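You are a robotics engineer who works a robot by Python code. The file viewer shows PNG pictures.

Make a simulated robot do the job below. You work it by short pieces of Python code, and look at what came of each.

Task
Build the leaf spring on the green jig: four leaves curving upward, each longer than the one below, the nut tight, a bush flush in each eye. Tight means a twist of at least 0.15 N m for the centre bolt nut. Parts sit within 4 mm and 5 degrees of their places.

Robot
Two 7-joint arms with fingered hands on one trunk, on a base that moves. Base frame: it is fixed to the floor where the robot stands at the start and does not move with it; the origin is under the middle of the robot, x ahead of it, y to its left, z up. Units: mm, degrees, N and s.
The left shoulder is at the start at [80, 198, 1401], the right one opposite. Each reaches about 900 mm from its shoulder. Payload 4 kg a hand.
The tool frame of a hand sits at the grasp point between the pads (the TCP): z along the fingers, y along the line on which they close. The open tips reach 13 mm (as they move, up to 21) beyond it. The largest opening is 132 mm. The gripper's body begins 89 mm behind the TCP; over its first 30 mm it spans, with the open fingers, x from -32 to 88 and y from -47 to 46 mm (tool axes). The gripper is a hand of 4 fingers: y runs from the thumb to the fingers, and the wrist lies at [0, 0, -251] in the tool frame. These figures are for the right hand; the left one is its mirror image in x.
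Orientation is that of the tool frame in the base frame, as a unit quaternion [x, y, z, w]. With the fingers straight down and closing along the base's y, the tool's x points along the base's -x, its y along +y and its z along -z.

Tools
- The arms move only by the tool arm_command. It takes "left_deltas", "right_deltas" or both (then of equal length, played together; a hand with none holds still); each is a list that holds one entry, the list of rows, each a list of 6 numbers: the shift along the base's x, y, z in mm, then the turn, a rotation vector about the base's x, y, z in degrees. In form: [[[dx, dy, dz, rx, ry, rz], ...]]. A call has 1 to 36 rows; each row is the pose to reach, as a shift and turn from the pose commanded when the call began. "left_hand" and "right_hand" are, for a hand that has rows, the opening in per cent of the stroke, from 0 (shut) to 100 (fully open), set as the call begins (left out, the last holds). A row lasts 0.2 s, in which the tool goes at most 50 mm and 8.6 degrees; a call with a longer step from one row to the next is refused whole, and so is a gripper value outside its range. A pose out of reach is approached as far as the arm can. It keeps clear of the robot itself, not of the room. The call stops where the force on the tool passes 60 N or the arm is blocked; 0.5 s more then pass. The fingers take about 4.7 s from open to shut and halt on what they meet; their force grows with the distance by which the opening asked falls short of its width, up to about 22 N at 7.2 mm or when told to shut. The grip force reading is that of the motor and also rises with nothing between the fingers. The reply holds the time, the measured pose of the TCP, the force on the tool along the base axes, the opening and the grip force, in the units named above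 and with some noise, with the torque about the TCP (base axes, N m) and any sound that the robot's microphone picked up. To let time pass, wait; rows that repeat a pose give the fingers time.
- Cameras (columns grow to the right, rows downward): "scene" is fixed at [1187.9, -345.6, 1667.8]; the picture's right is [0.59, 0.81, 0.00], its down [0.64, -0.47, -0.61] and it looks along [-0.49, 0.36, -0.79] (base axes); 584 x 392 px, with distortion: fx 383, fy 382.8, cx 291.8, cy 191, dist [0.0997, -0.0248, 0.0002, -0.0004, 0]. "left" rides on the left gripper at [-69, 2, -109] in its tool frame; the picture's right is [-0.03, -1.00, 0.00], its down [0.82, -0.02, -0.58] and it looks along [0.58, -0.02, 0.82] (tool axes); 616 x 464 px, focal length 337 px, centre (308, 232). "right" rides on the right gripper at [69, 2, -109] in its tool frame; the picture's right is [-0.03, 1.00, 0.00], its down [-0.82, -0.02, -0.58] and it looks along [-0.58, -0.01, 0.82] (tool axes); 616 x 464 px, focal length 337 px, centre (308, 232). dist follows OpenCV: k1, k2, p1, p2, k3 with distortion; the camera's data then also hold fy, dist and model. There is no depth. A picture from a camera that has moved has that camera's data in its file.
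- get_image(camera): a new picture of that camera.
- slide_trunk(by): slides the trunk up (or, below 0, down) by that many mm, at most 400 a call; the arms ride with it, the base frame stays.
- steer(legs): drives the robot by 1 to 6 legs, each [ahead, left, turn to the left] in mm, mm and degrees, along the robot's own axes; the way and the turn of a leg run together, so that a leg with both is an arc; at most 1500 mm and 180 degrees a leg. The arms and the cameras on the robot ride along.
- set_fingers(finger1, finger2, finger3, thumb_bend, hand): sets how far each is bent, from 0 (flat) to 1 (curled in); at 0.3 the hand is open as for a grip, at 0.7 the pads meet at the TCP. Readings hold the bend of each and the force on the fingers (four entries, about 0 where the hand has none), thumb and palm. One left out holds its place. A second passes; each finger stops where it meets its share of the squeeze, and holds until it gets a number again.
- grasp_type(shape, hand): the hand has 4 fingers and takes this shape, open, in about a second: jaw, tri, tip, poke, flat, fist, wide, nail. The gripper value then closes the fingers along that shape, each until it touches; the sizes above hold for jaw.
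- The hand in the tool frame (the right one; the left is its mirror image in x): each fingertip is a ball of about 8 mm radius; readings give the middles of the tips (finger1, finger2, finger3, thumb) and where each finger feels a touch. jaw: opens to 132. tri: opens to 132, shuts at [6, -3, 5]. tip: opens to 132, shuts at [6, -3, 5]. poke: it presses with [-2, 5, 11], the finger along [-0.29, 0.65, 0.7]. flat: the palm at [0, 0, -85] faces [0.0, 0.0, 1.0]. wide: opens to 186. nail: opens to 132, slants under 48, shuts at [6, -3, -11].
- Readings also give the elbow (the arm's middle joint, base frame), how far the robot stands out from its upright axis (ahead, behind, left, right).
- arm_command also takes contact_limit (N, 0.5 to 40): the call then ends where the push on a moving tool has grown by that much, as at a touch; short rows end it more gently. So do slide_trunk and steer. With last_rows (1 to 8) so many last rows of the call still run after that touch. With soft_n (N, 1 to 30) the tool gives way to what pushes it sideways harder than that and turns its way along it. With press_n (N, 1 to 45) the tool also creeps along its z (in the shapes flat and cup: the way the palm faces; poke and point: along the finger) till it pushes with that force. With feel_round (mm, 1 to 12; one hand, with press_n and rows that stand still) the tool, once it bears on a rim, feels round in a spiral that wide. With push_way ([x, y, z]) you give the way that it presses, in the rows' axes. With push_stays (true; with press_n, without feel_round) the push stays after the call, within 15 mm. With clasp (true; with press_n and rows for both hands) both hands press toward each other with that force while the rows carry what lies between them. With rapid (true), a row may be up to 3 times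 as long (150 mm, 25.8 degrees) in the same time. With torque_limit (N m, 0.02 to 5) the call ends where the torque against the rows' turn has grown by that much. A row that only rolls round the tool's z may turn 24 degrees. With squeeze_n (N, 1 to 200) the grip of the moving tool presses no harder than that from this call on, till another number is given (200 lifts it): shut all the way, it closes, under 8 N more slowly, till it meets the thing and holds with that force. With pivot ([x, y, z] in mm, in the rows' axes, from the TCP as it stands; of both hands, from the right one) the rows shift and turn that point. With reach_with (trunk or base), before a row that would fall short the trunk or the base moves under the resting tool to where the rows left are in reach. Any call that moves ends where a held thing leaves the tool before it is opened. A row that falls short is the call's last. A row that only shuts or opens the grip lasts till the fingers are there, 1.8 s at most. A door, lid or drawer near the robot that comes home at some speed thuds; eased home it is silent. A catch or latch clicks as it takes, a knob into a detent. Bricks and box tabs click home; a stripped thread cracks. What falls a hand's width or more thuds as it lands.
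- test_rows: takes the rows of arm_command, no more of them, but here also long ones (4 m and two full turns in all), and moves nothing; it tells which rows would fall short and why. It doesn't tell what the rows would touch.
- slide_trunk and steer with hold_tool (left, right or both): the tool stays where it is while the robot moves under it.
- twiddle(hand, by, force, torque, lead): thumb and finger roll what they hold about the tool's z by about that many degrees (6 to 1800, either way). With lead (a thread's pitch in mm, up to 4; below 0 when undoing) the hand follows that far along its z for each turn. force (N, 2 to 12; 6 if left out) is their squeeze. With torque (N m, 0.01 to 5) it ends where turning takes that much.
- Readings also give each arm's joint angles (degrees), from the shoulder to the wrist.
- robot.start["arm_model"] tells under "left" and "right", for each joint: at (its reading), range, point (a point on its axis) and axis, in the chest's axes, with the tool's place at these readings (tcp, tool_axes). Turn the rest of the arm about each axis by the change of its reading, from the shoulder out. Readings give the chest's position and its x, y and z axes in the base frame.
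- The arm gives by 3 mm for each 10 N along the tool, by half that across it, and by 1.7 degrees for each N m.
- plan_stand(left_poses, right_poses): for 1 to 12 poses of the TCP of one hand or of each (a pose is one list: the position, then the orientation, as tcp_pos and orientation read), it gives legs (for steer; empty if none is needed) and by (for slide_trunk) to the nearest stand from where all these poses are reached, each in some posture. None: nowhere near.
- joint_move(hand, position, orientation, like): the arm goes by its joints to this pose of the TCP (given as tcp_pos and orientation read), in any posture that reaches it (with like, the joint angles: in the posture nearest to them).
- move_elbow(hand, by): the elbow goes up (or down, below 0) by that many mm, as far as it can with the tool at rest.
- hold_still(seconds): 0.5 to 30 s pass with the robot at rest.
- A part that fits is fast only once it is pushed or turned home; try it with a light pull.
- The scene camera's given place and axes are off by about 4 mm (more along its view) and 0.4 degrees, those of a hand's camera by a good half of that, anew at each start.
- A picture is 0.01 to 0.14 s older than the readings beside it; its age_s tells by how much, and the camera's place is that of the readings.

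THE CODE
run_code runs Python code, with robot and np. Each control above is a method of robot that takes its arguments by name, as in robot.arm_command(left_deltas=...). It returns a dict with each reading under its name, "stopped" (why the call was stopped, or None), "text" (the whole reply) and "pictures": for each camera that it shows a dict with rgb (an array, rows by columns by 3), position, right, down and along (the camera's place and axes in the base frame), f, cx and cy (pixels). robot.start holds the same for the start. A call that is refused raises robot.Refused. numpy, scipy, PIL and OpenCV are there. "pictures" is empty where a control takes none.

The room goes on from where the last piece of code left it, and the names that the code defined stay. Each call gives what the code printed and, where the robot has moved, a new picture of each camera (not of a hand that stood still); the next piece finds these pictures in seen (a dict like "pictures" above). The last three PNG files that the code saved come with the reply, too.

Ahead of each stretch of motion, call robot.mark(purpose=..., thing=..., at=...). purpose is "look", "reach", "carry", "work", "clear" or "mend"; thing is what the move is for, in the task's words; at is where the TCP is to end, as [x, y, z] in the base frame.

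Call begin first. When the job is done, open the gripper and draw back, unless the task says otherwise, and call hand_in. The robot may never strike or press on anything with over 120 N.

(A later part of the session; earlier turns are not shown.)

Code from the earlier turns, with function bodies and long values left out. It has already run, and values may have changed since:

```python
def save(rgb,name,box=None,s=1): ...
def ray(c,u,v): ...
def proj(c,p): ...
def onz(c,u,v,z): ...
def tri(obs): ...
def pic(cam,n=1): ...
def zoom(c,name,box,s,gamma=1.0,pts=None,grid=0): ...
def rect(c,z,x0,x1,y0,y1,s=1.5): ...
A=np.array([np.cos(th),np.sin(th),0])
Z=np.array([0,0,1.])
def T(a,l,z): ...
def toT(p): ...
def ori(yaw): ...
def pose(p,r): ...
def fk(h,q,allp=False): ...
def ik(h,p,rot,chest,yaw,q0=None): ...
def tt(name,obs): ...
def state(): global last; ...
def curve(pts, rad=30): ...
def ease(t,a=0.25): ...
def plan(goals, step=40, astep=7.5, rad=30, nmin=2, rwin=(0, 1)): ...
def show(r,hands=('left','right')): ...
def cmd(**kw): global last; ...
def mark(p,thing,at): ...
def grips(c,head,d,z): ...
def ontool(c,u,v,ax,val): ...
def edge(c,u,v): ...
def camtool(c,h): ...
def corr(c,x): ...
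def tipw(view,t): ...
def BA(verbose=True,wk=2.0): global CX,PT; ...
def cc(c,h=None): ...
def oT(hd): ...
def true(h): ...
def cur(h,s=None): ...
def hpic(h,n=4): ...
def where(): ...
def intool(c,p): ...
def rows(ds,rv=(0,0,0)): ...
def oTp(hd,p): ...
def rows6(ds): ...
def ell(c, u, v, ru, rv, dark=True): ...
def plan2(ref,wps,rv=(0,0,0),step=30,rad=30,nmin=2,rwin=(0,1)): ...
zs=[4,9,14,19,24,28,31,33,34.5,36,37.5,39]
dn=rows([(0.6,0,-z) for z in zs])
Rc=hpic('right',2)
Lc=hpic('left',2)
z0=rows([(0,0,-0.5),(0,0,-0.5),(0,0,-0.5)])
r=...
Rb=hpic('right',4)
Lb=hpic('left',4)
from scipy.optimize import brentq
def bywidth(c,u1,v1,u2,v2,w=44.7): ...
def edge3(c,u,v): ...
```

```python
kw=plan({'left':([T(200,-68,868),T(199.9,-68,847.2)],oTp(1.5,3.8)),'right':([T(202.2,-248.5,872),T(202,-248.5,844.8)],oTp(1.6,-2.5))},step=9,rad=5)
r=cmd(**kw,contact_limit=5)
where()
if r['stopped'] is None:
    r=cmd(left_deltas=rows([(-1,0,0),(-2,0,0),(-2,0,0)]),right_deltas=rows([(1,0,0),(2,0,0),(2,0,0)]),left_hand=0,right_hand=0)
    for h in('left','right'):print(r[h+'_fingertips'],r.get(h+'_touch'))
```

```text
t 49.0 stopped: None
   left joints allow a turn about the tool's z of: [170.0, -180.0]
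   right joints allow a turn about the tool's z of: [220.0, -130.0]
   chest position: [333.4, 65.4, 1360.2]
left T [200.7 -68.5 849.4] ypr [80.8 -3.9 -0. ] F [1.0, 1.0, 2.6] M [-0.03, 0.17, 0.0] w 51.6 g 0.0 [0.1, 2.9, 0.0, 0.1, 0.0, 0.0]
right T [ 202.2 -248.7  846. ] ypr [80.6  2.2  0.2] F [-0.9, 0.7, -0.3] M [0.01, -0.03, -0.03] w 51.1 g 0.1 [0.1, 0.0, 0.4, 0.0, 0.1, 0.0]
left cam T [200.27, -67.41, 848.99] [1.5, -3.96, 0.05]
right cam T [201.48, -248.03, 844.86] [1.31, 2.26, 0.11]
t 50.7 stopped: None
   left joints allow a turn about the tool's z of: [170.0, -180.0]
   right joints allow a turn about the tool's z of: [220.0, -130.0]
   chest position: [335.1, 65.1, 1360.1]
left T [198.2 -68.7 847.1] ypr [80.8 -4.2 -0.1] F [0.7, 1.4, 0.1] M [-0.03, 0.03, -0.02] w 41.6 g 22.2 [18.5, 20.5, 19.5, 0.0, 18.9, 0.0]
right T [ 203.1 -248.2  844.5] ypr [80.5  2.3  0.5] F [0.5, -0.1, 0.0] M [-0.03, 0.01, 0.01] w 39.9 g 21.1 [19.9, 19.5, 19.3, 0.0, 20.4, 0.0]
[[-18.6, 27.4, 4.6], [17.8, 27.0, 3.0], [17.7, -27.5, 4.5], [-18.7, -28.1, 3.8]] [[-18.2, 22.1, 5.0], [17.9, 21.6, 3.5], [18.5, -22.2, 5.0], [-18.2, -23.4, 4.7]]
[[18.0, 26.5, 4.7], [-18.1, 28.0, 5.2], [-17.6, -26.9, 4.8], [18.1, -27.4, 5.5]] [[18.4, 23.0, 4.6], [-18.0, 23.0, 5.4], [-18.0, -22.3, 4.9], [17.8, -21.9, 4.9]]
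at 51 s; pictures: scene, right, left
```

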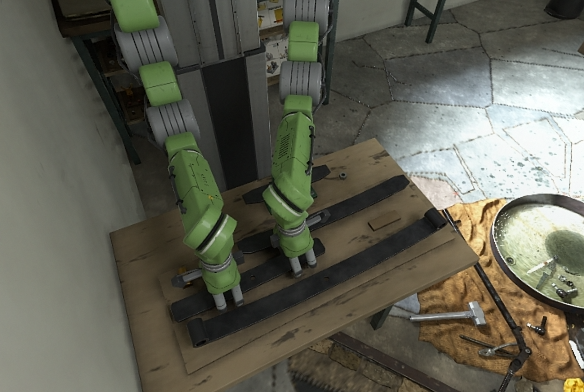

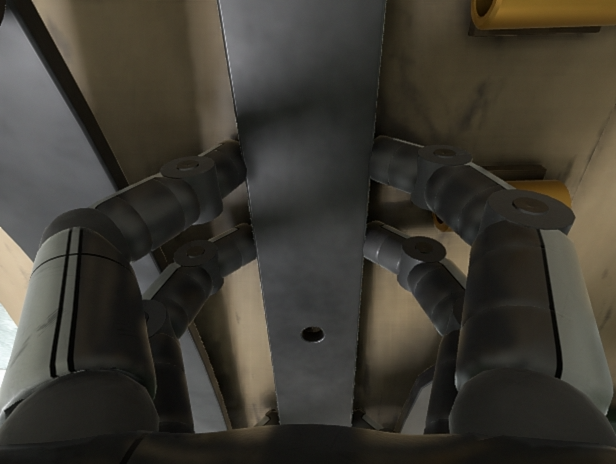

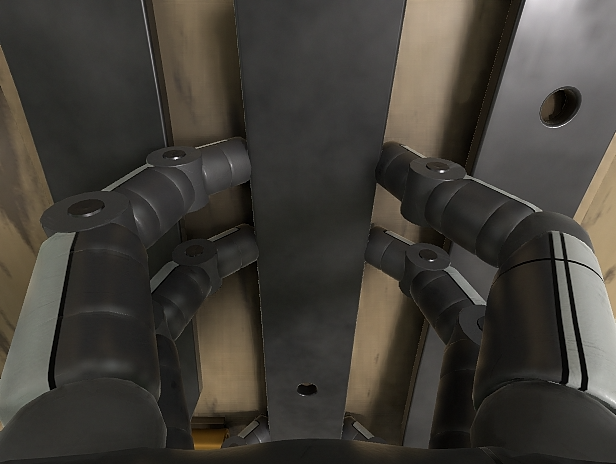

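```python
Rb=hpic('right',3);Lb=hpic('left',3)
zoom(Rb,'b.png',(170,110,470,420),4,0.5,grid=10)
zoom(Lb,'c.png',(170,110,470,420),4,0.5,grid=10)
```

```text
at 51 s; pictures: b.png, c.png
```

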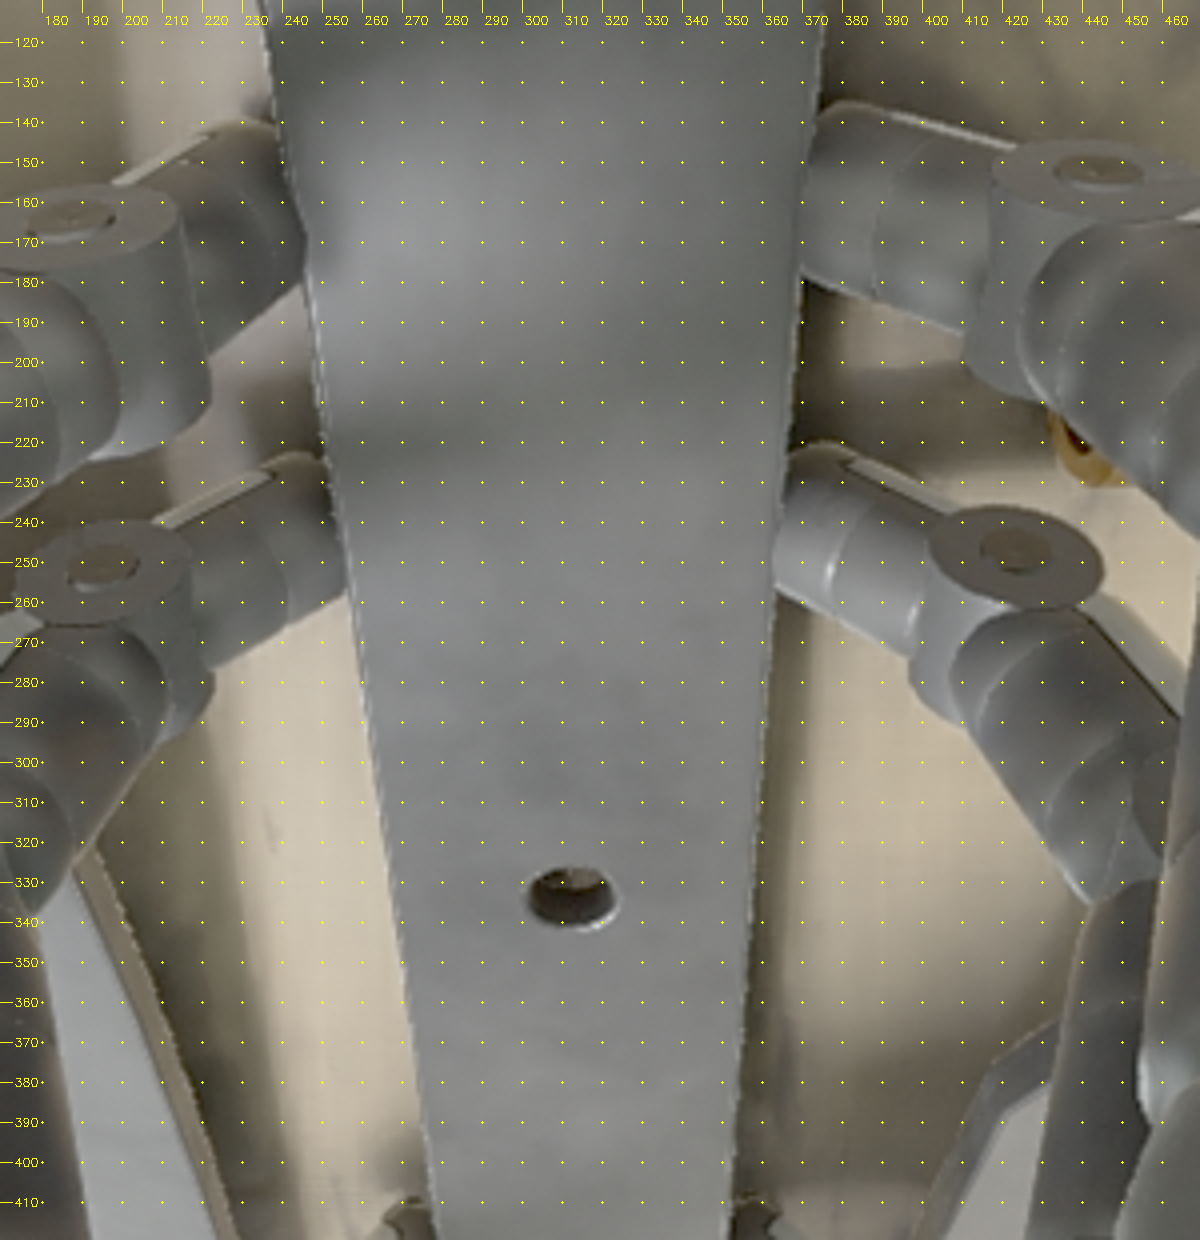

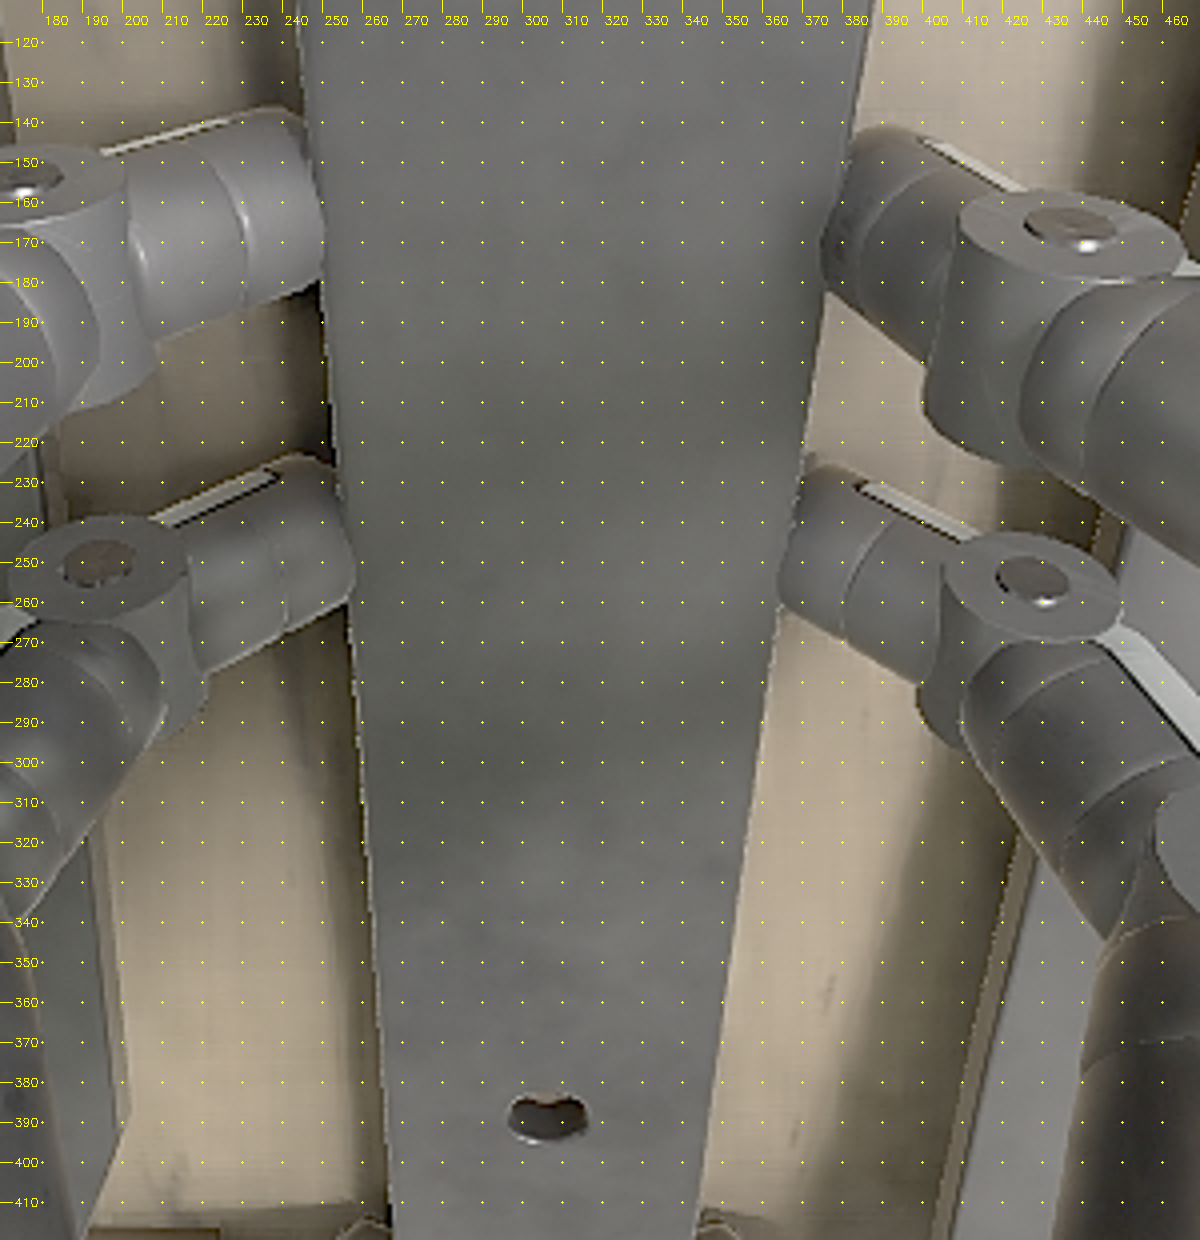

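```python
h2=tt('hole2',[(Lb,306.7,388.6),(Rb,312.6,333.6)])
mark('carry','second leaf',T(2.7,114,875))
a_,l_,_=toT(h2)
r=cmd(**plan2(h2,[T(a_,l_,924),T(41,3.5,924)],rv=-Z*1.6,step=28,rad=40,rwin=(0.2,0.9)))
where()
Rb=hpic('right',4);Lb=hpic('left',4)
zoom(Rb,'b.png',(220,240,460,400),6,0.6,grid=10)
zoom(Lb,'c.png',(160,270,400,430),6,0.6,grid=10)
```

```text
hole2 [ 830.8 -193.1  844.3] T [ 201.2 -178.1  844.3] [0.9, 0.9]
t 55.1 stopped: None
   left joints allow a turn about the tool's z of: [140.0, -230.0]
   right joints allow a turn about the tool's z of: [220.0, -150.0]
   chest position: [332.8, 66.2, 1362.8]
left T [ 40.7 113.8 925.9] ypr [79.4 -3.7  0.2] F [0.6, 0.0, -4.2] M [-0.04, -0.02, 0.09] w 41.5 g 22.1 [19.9, 18.6, 20.3, 0.0, 18.7, 0.0]
right T [ 42.4 -66.9 925.9] ypr [79.2  2.7  0.6] F [-0.3, 0.0, -4.7] M [-0.07, 0.03, 0.01] w 39.9 g 22.3 [19.9, 20.7, 19.4, 0.0, 20.9, 0.1]
left cam T [41.77, 115.02, 927.38] [0.18, -3.7, 0.04]
right cam T [42.54, -66.72, 925.31] [-0.11, 2.56, 0.57]
at 55 s; pictures: scene, right, left, b.png, c.png
```

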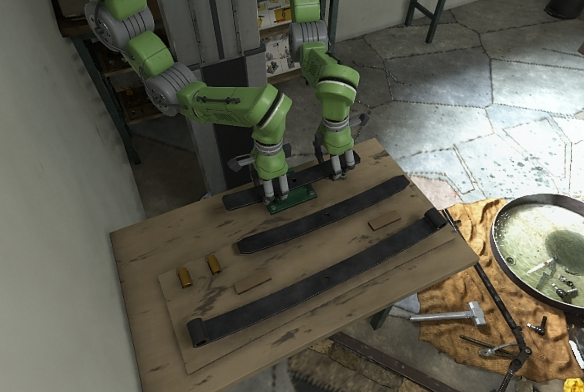

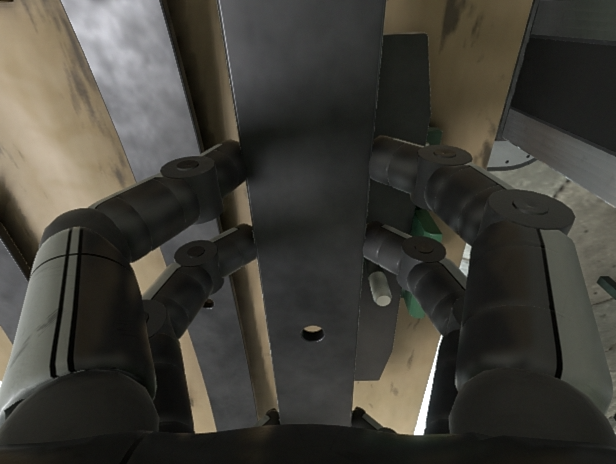

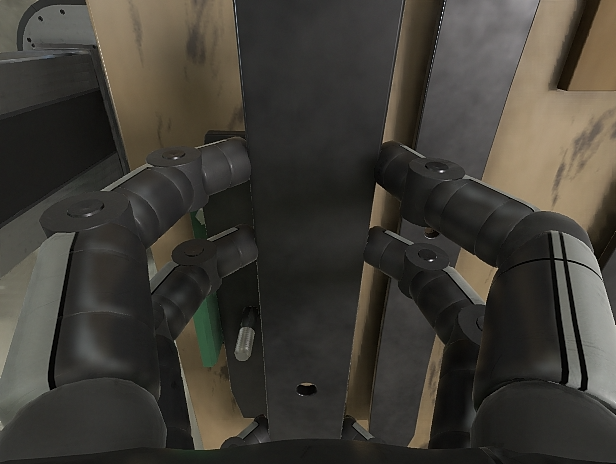

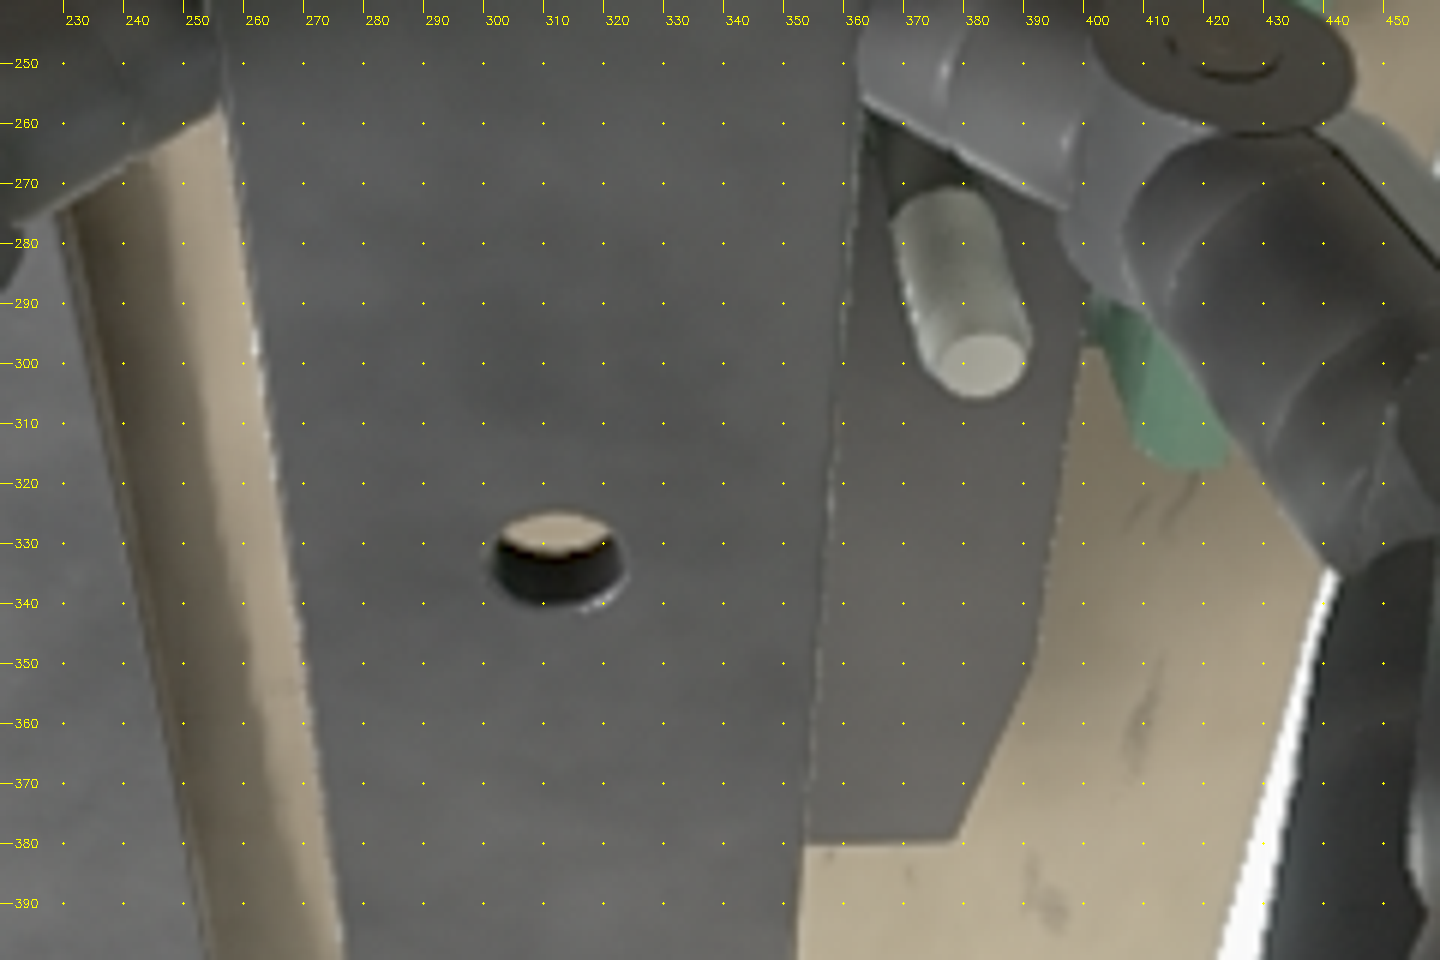

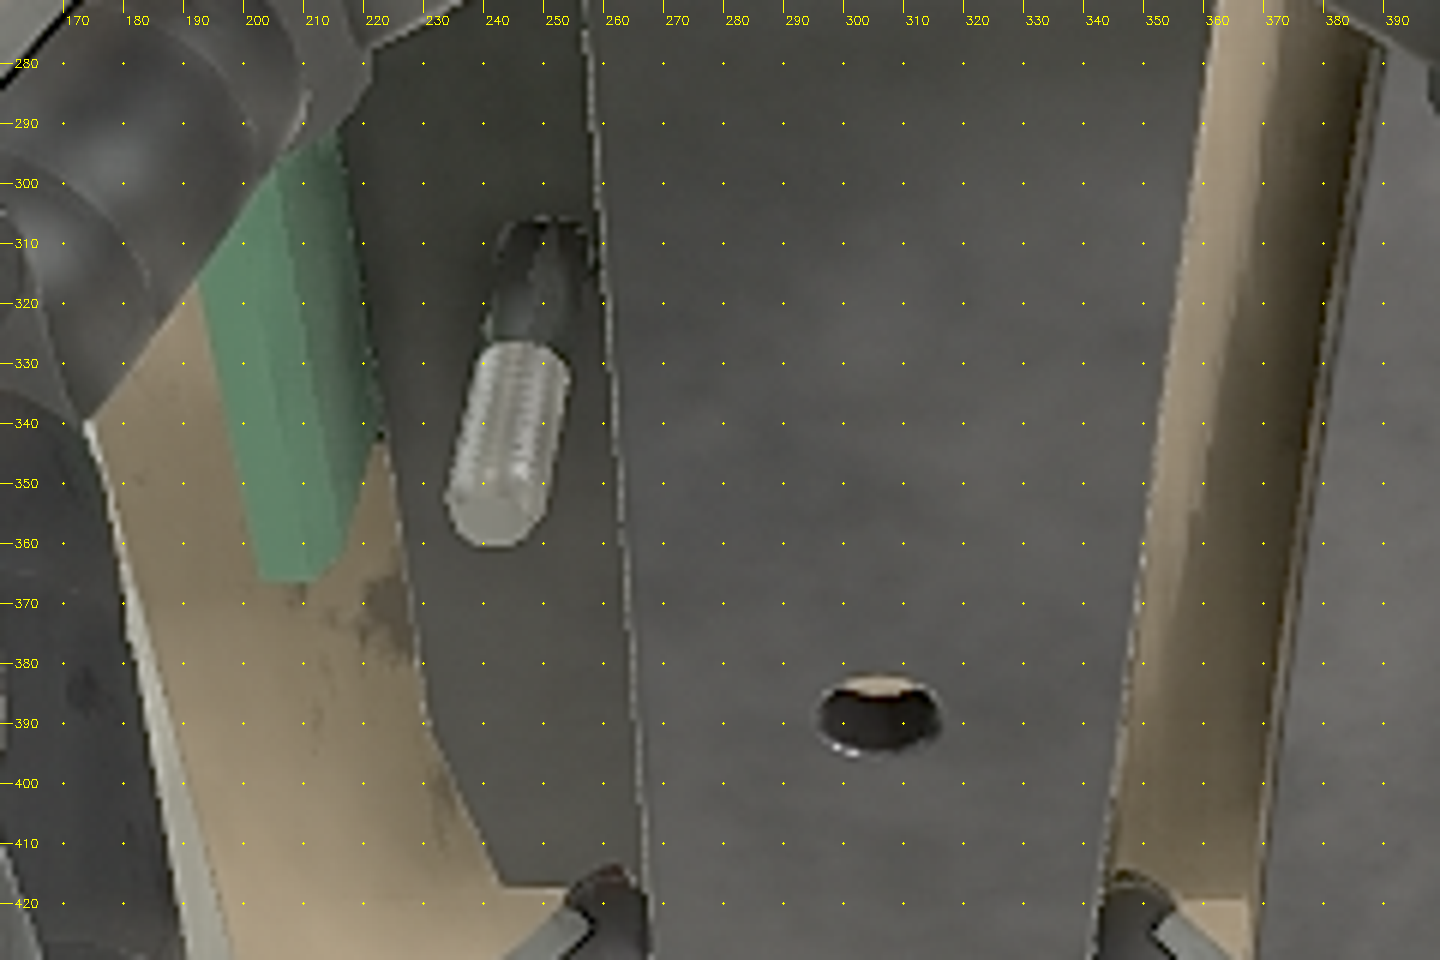

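```python
np.set_printoptions(precision=2)
hb=tt('hole',[(Lb,306.2,388.2),(Rb,312.7,332.4)])
bb=tt('bolt',[(Lb,241.4,356.4),(Rb,383,300.4)])
print(toT(bb)-toT(hb))
pl=bywidth(Lb,250.5,190,375,190);pr=bywidth(Rb,247,190,369,190);print(pl,pr,toT(onz(Lb,306.2,388.2,hb[2])),toT(onz(Rb,312.7,332.4,hb[2])))
r=cmd(**plan2(hb,[bb+[0,0,15]+0.3*A,bb+[0,0,9]+0.3*A],step=12,rad=5))
dn=rows([(0,0,-2.5*i) for i in range(1,6)])
r=cmd(left_deltas=dn,right_deltas=dn,contact_limit=3)
where()
Rc=hpic('right',2);Lc=hpic('left',2)
zoom(Rc,'b.png',(200,240,440,400),5,0.6,grid=10)
zoom(Lc,'c.png',(190,270,430,430),5,0.6,grid=10)
```

```text
hole [708.24  14.48 924.76] T [ 42.19   3.17 924.76] [0.4, 0.4]
bolt [669.73  21.63 904.01] T [  3.01   3.05 904.01] [0.6, 0.6]
[-39.18  -0.12 -20.75]
[ 41.46 124.73 928.23] [ 42.66 -75.93 926.95] [ 41.75   3.17 924.76] [ 42.62   3.18 924.76]
t 56.6 stopped: None
   left joints allow a turn about the tool's z of: [140.0, -230.0]
   right joints allow a turn about the tool's z of: [210.0, -160.0]
   chest position: [332.8, 66.3, 1362.8]
left T [  2.43 114.24 915.2 ] ypr [79.52 -3.74  0.02] F [0.0, 1.1, -3.6] M [-0.04, 0.03, 0.07] w 41.5 g 21.7 [19.9, 18.6, 20.7, 0.0, 18.7, 0.0]
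right T [  3.3  -65.42 913.6 ] ypr [79.3   2.66  0.57] F [-0.9, -0.2, -6.0] M [-0.03, 0.0, 0.1] w 39.9 g 21.7 [19.8, 21.1, 18.8, 0.1, 21.0, 0.1]
t 58.4 stopped: None
   left joints allow a turn about the tool's z of: [150.0, -230.0]
   right joints allow a turn about the tool's z of: [210.0, -160.0]
   chest position: [332.3, 66.3, 1362.8]
left T [  2.16 112.46 903.3 ] ypr [79.44 -3.73  0.18] F [0.9, 1.7, -2.9] M [-0.01, 0.0, 0.02] w 41.5 g 22.4 [19.9, 19.2, 20.4, 0.1, 19.0, 0.1]
right T [  3.11 -67.09 901.5 ] ypr [79.21  2.66  0.56] F [-1.0, -0.2, -4.5] M [0.0, -0.03, 0.04] w 39.9 g 22.0 [19.8, 20.7, 19.3, 0.0, 21.0, 0.1]
left cam T [2.35, 115.14, 902.06] [0.08, -3.71, 0.05]
right cam T [3.12, -67.69, 900.77] [-0.02, 2.69, 0.5]
at 58 s; pictures: scene, right, left, b.png, c.png
```

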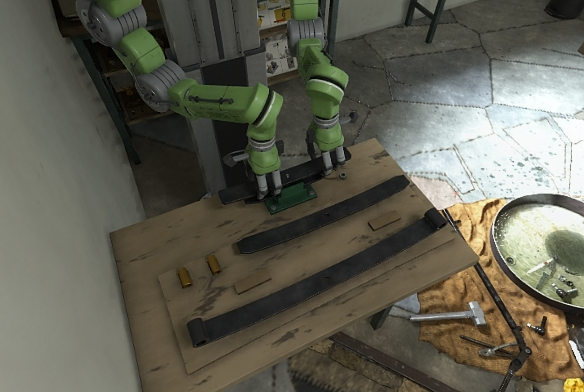

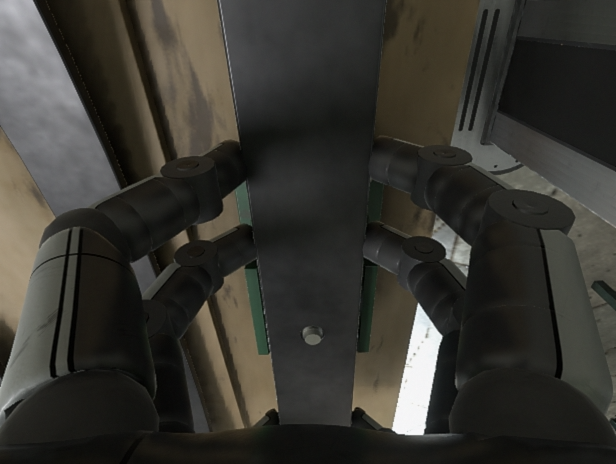

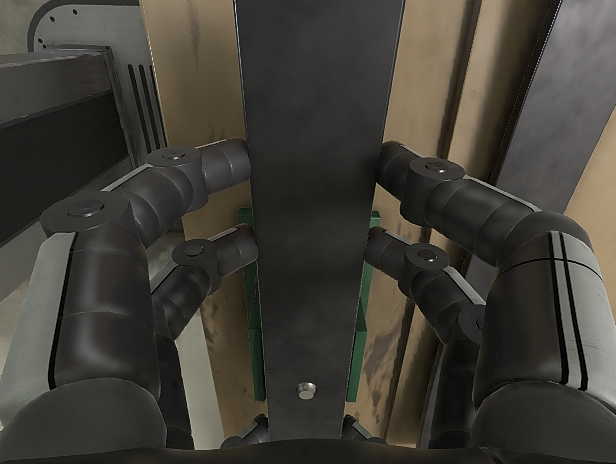

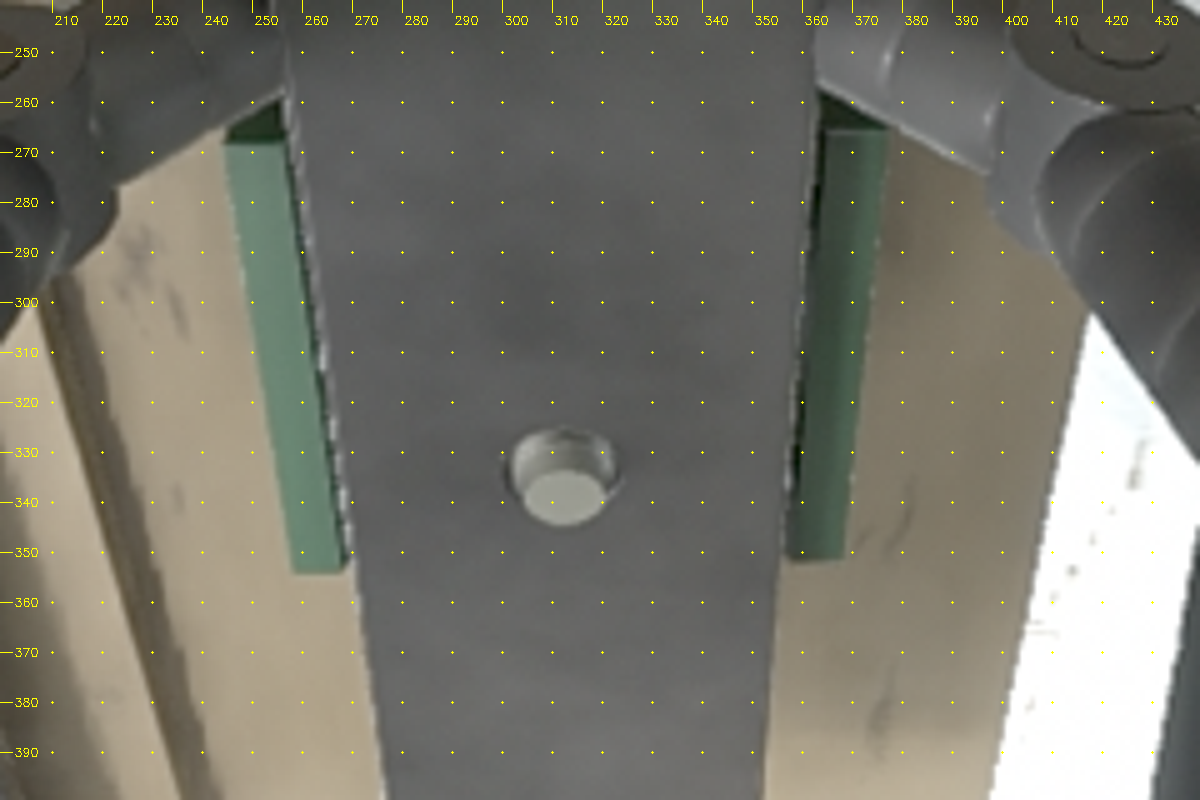

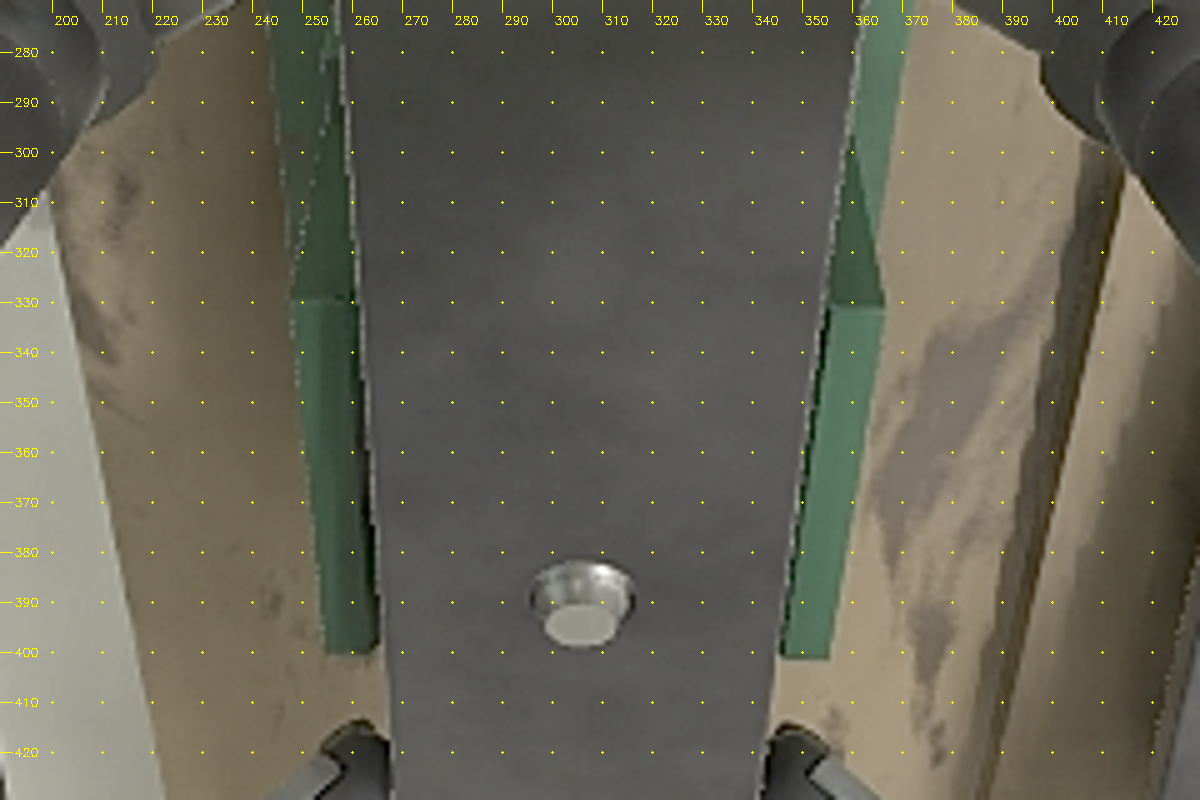

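```python
zs=[4,9,14,19,22,24,26,28,29.5,31,32.5]
dn=rows([(0,0,-z) for z in zs])
r=cmd(left_deltas=dn,right_deltas=dn,contact_limit=6)
where()
Rc=hpic('right',2);Lc=hpic('left',2)
zoom(Rc,'b.png',(180,130,440,430),4,0.6,grid=10)
zoom(Lc,'c.png',(180,130,440,450),4,0.6,grid=10)
```

```text
t 60.8 stopped: stopped in row 10 (right hand): the force on the tool changed by as much as was asked; the commanded pose now lies on the row's line, as far along as the tool got
   left joints allow a turn about the tool's z of: [150.0, -220.0]
   right joints allow a turn about the tool's z of: [210.0, -160.0]
   chest position: [332.0, 66.0, 1363.1]
   stopped in row 10 (right hand): the force on the tool changed by as much as was asked; the commanded pose now lies on the row's line, as far along as the tool got
left T [  2.48 113.43 875.2 ] ypr [79.45 -3.74  0.02] F [1.4, 0.8, -0.8] M [-0.04, 0.02, 0.05] w 41.5 g 21.9 [19.8, 18.7, 20.7, 0.0, 19.1, 0.1]
right T [  3.39 -66.43 874.  ] ypr [79.21  2.41  0.51] F [-0.9, -0.8, -3.1] M [-0.03, 0.01, 0.04] w 39.9 g 21.7 [19.9, 21.6, 19.5, 0.0, 21.3, 0.1]
left cam T [2.58, 113.89, 875.8] [0.03, -3.76, 0.09]
right cam T [2.87, -66.56, 875.13] [0.0, 2.55, 0.48]
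at 61 s; pictures: scene, right, left, b.png, c.png
```

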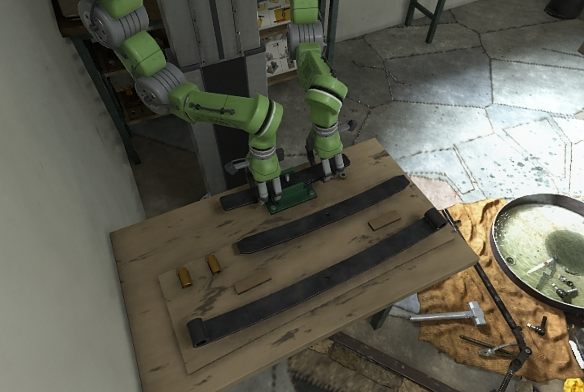

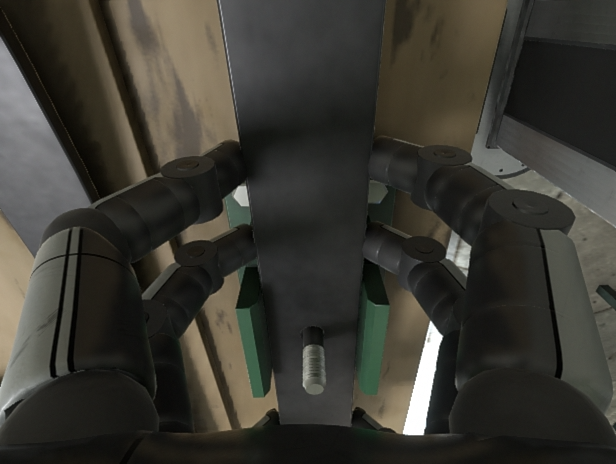

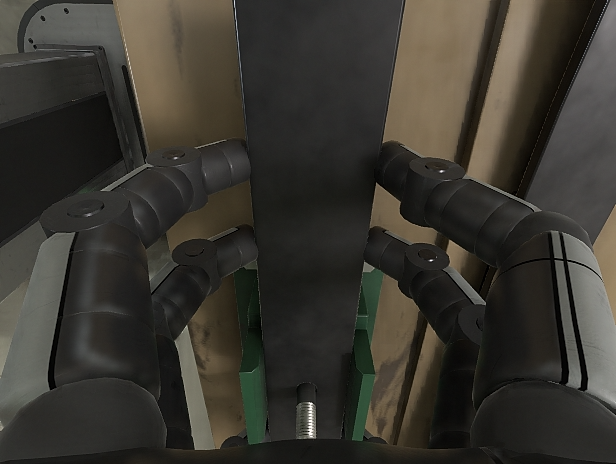

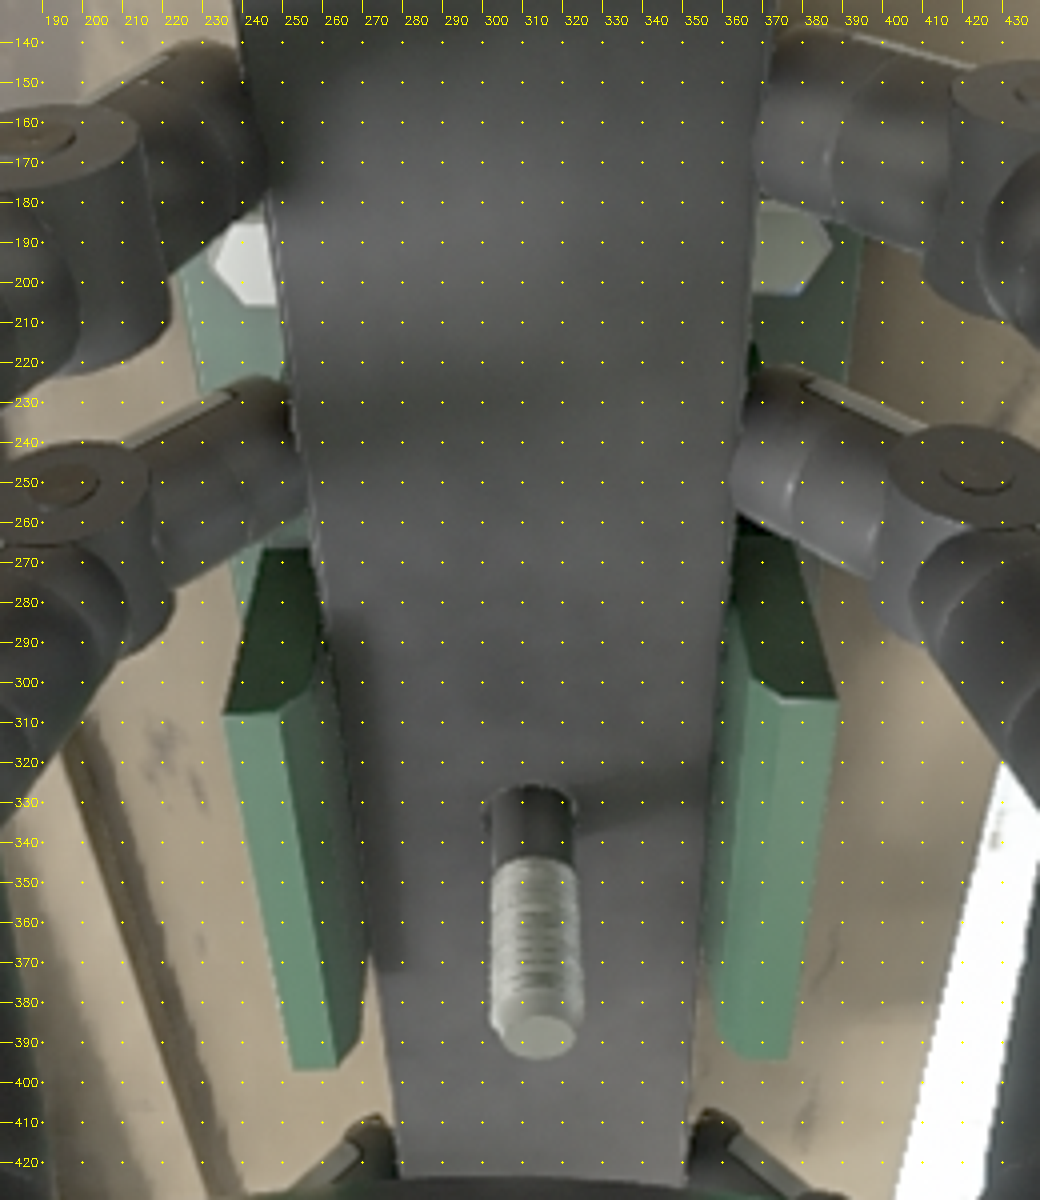

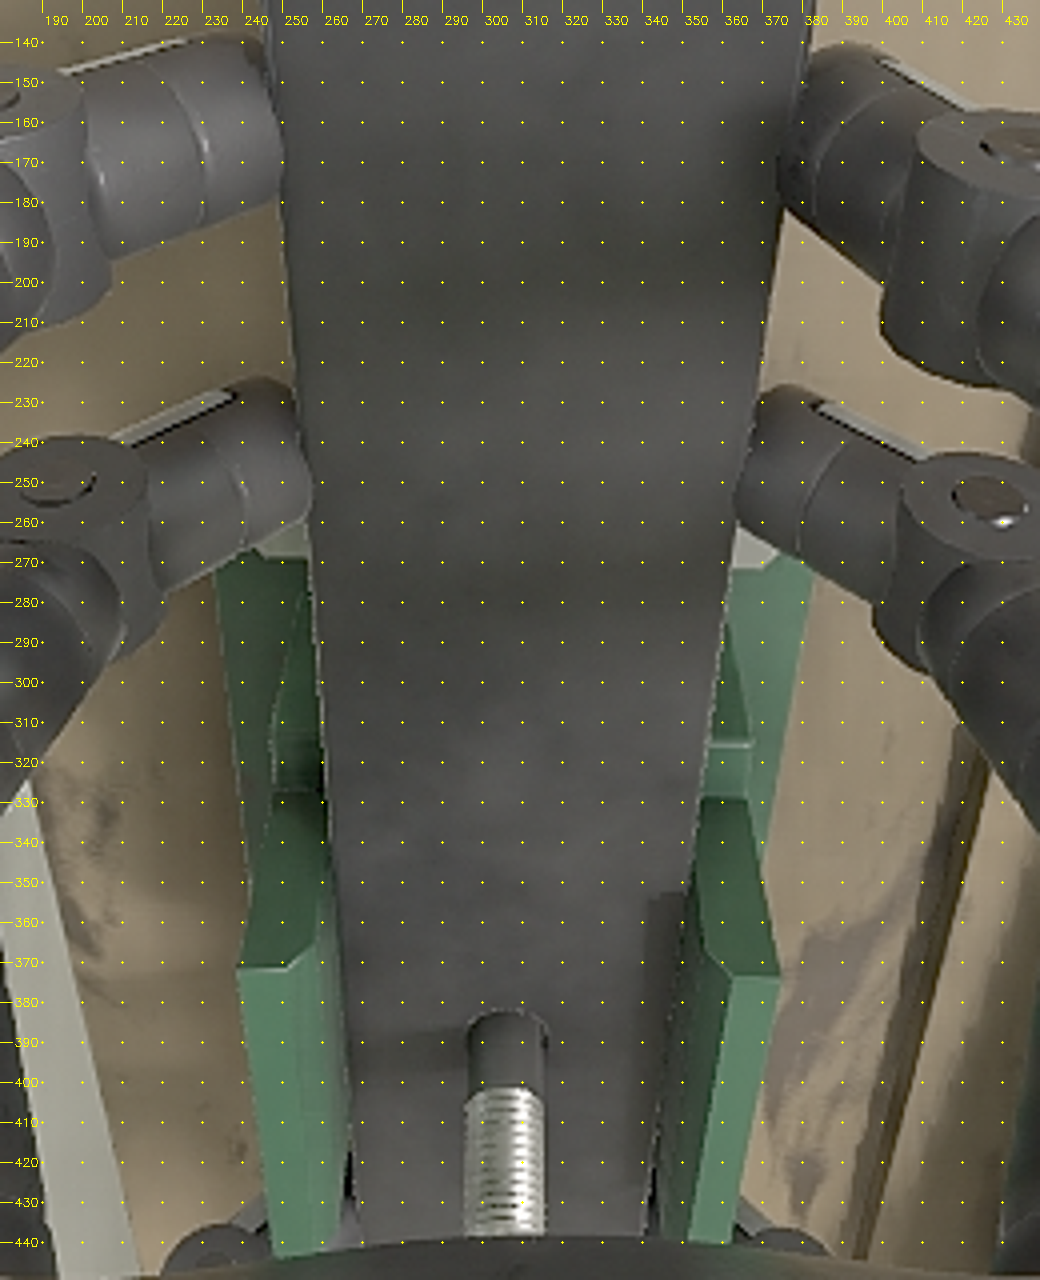

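```python
np.set_printoptions(precision=1)
mark('clear','second leaf',T(3,114,905))
z0=rows([(0,0,-0.7),(0,0,-1.2),(0,0,-1.2)])
r=cmd(left_deltas=z0,right_deltas=z0,left_hand=41,right_hand=41)
if min(r['left_width'],r['right_width'])>48:
    mark('reach','third leaf',T(120.4,148.5,848))
    kw=plan({'left':([T(3,114,922),T(100,143,918),T(120.4,148.5,872)],oTp(1.6,4)),'right':([T(3,-66.5,922),T(100,-45,918),T(125.6,-31.5,872)],oTp(1.6,-4))},step=28,rad=28,rwin=(0.2,1))
    t=robot.test_rows(**kw)['text'];print(t[:30])
    if 'every row' in t: r=cmd(**kw)
where()
Rb=hpic('right',4);Lb=hpic('left',4)
zoom(Rb,'b.png',(170,0,470,400),3.3,0.5,grid=10)
zoom(Lb,'c.png',(170,0,470,400),3.3,0.5,grid=10)
```

```text
t 62.4 stopped: None
   left joints allow a turn about the tool's z of: [150.0, -220.0]
   right joints allow a turn about the tool's z of: [210.0, -160.0]
   chest position: [331.7, 66.2, 1363.2]
left T [  0.4 113.7 874.4] ypr [79.3 -3.7  0.1] F [-0.2, 0.1, 0.1] M [-0.01, -0.01, -0.03] w 55.2 g 0.0 [0.0, 0.0, 0.0, 0.0, 0.1, 0.0]
right T [  2.5 -67.  873.1] ypr [79.1  2.5  0.6] F [0.6, -0.6, 0.2] M [-0.02, 0.0, 0.0] w 54.1 g 0.1 [0.0, 0.0, 0.0, 0.2, 0.1, 0.0]
every row is in reach
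left fin
t 64.5 stopped: None
   left joints allow a turn about the tool's z of: [140.0, -220.0]
   right joints allow a turn about the tool's z of: [200.0, -160.0]
   chest position: [334.3, 67.1, 1365.2]
left T [119.8 148.2 872.4] ypr [80.9 -4.3  0.1] F [-0.1, 0.7, 0.3] M [0.02, -0.01, 0.0] w 55.2 g 0.1 [0.0, 0.0, 0.0, 0.0, 0.0, 0.0]
right T [127.1 -30.3 872.4] ypr [80.7  4.  -0.1] F [-1.0, 0.4, 0.1] M [-0.01, 0.01, 0.0] w 53.8 g 0.0 [0.0, 0.1, 0.0, 0.1, 0.0, 0.1]
left cam T [119.79, 149.14, 871.72] [1.62, -4.4, -0.03]
right cam T [125.81, -29.31, 873.03] [1.62, 3.93, -0.12]
at 65 s; pictures: scene, right, left, b.png, c.png
```

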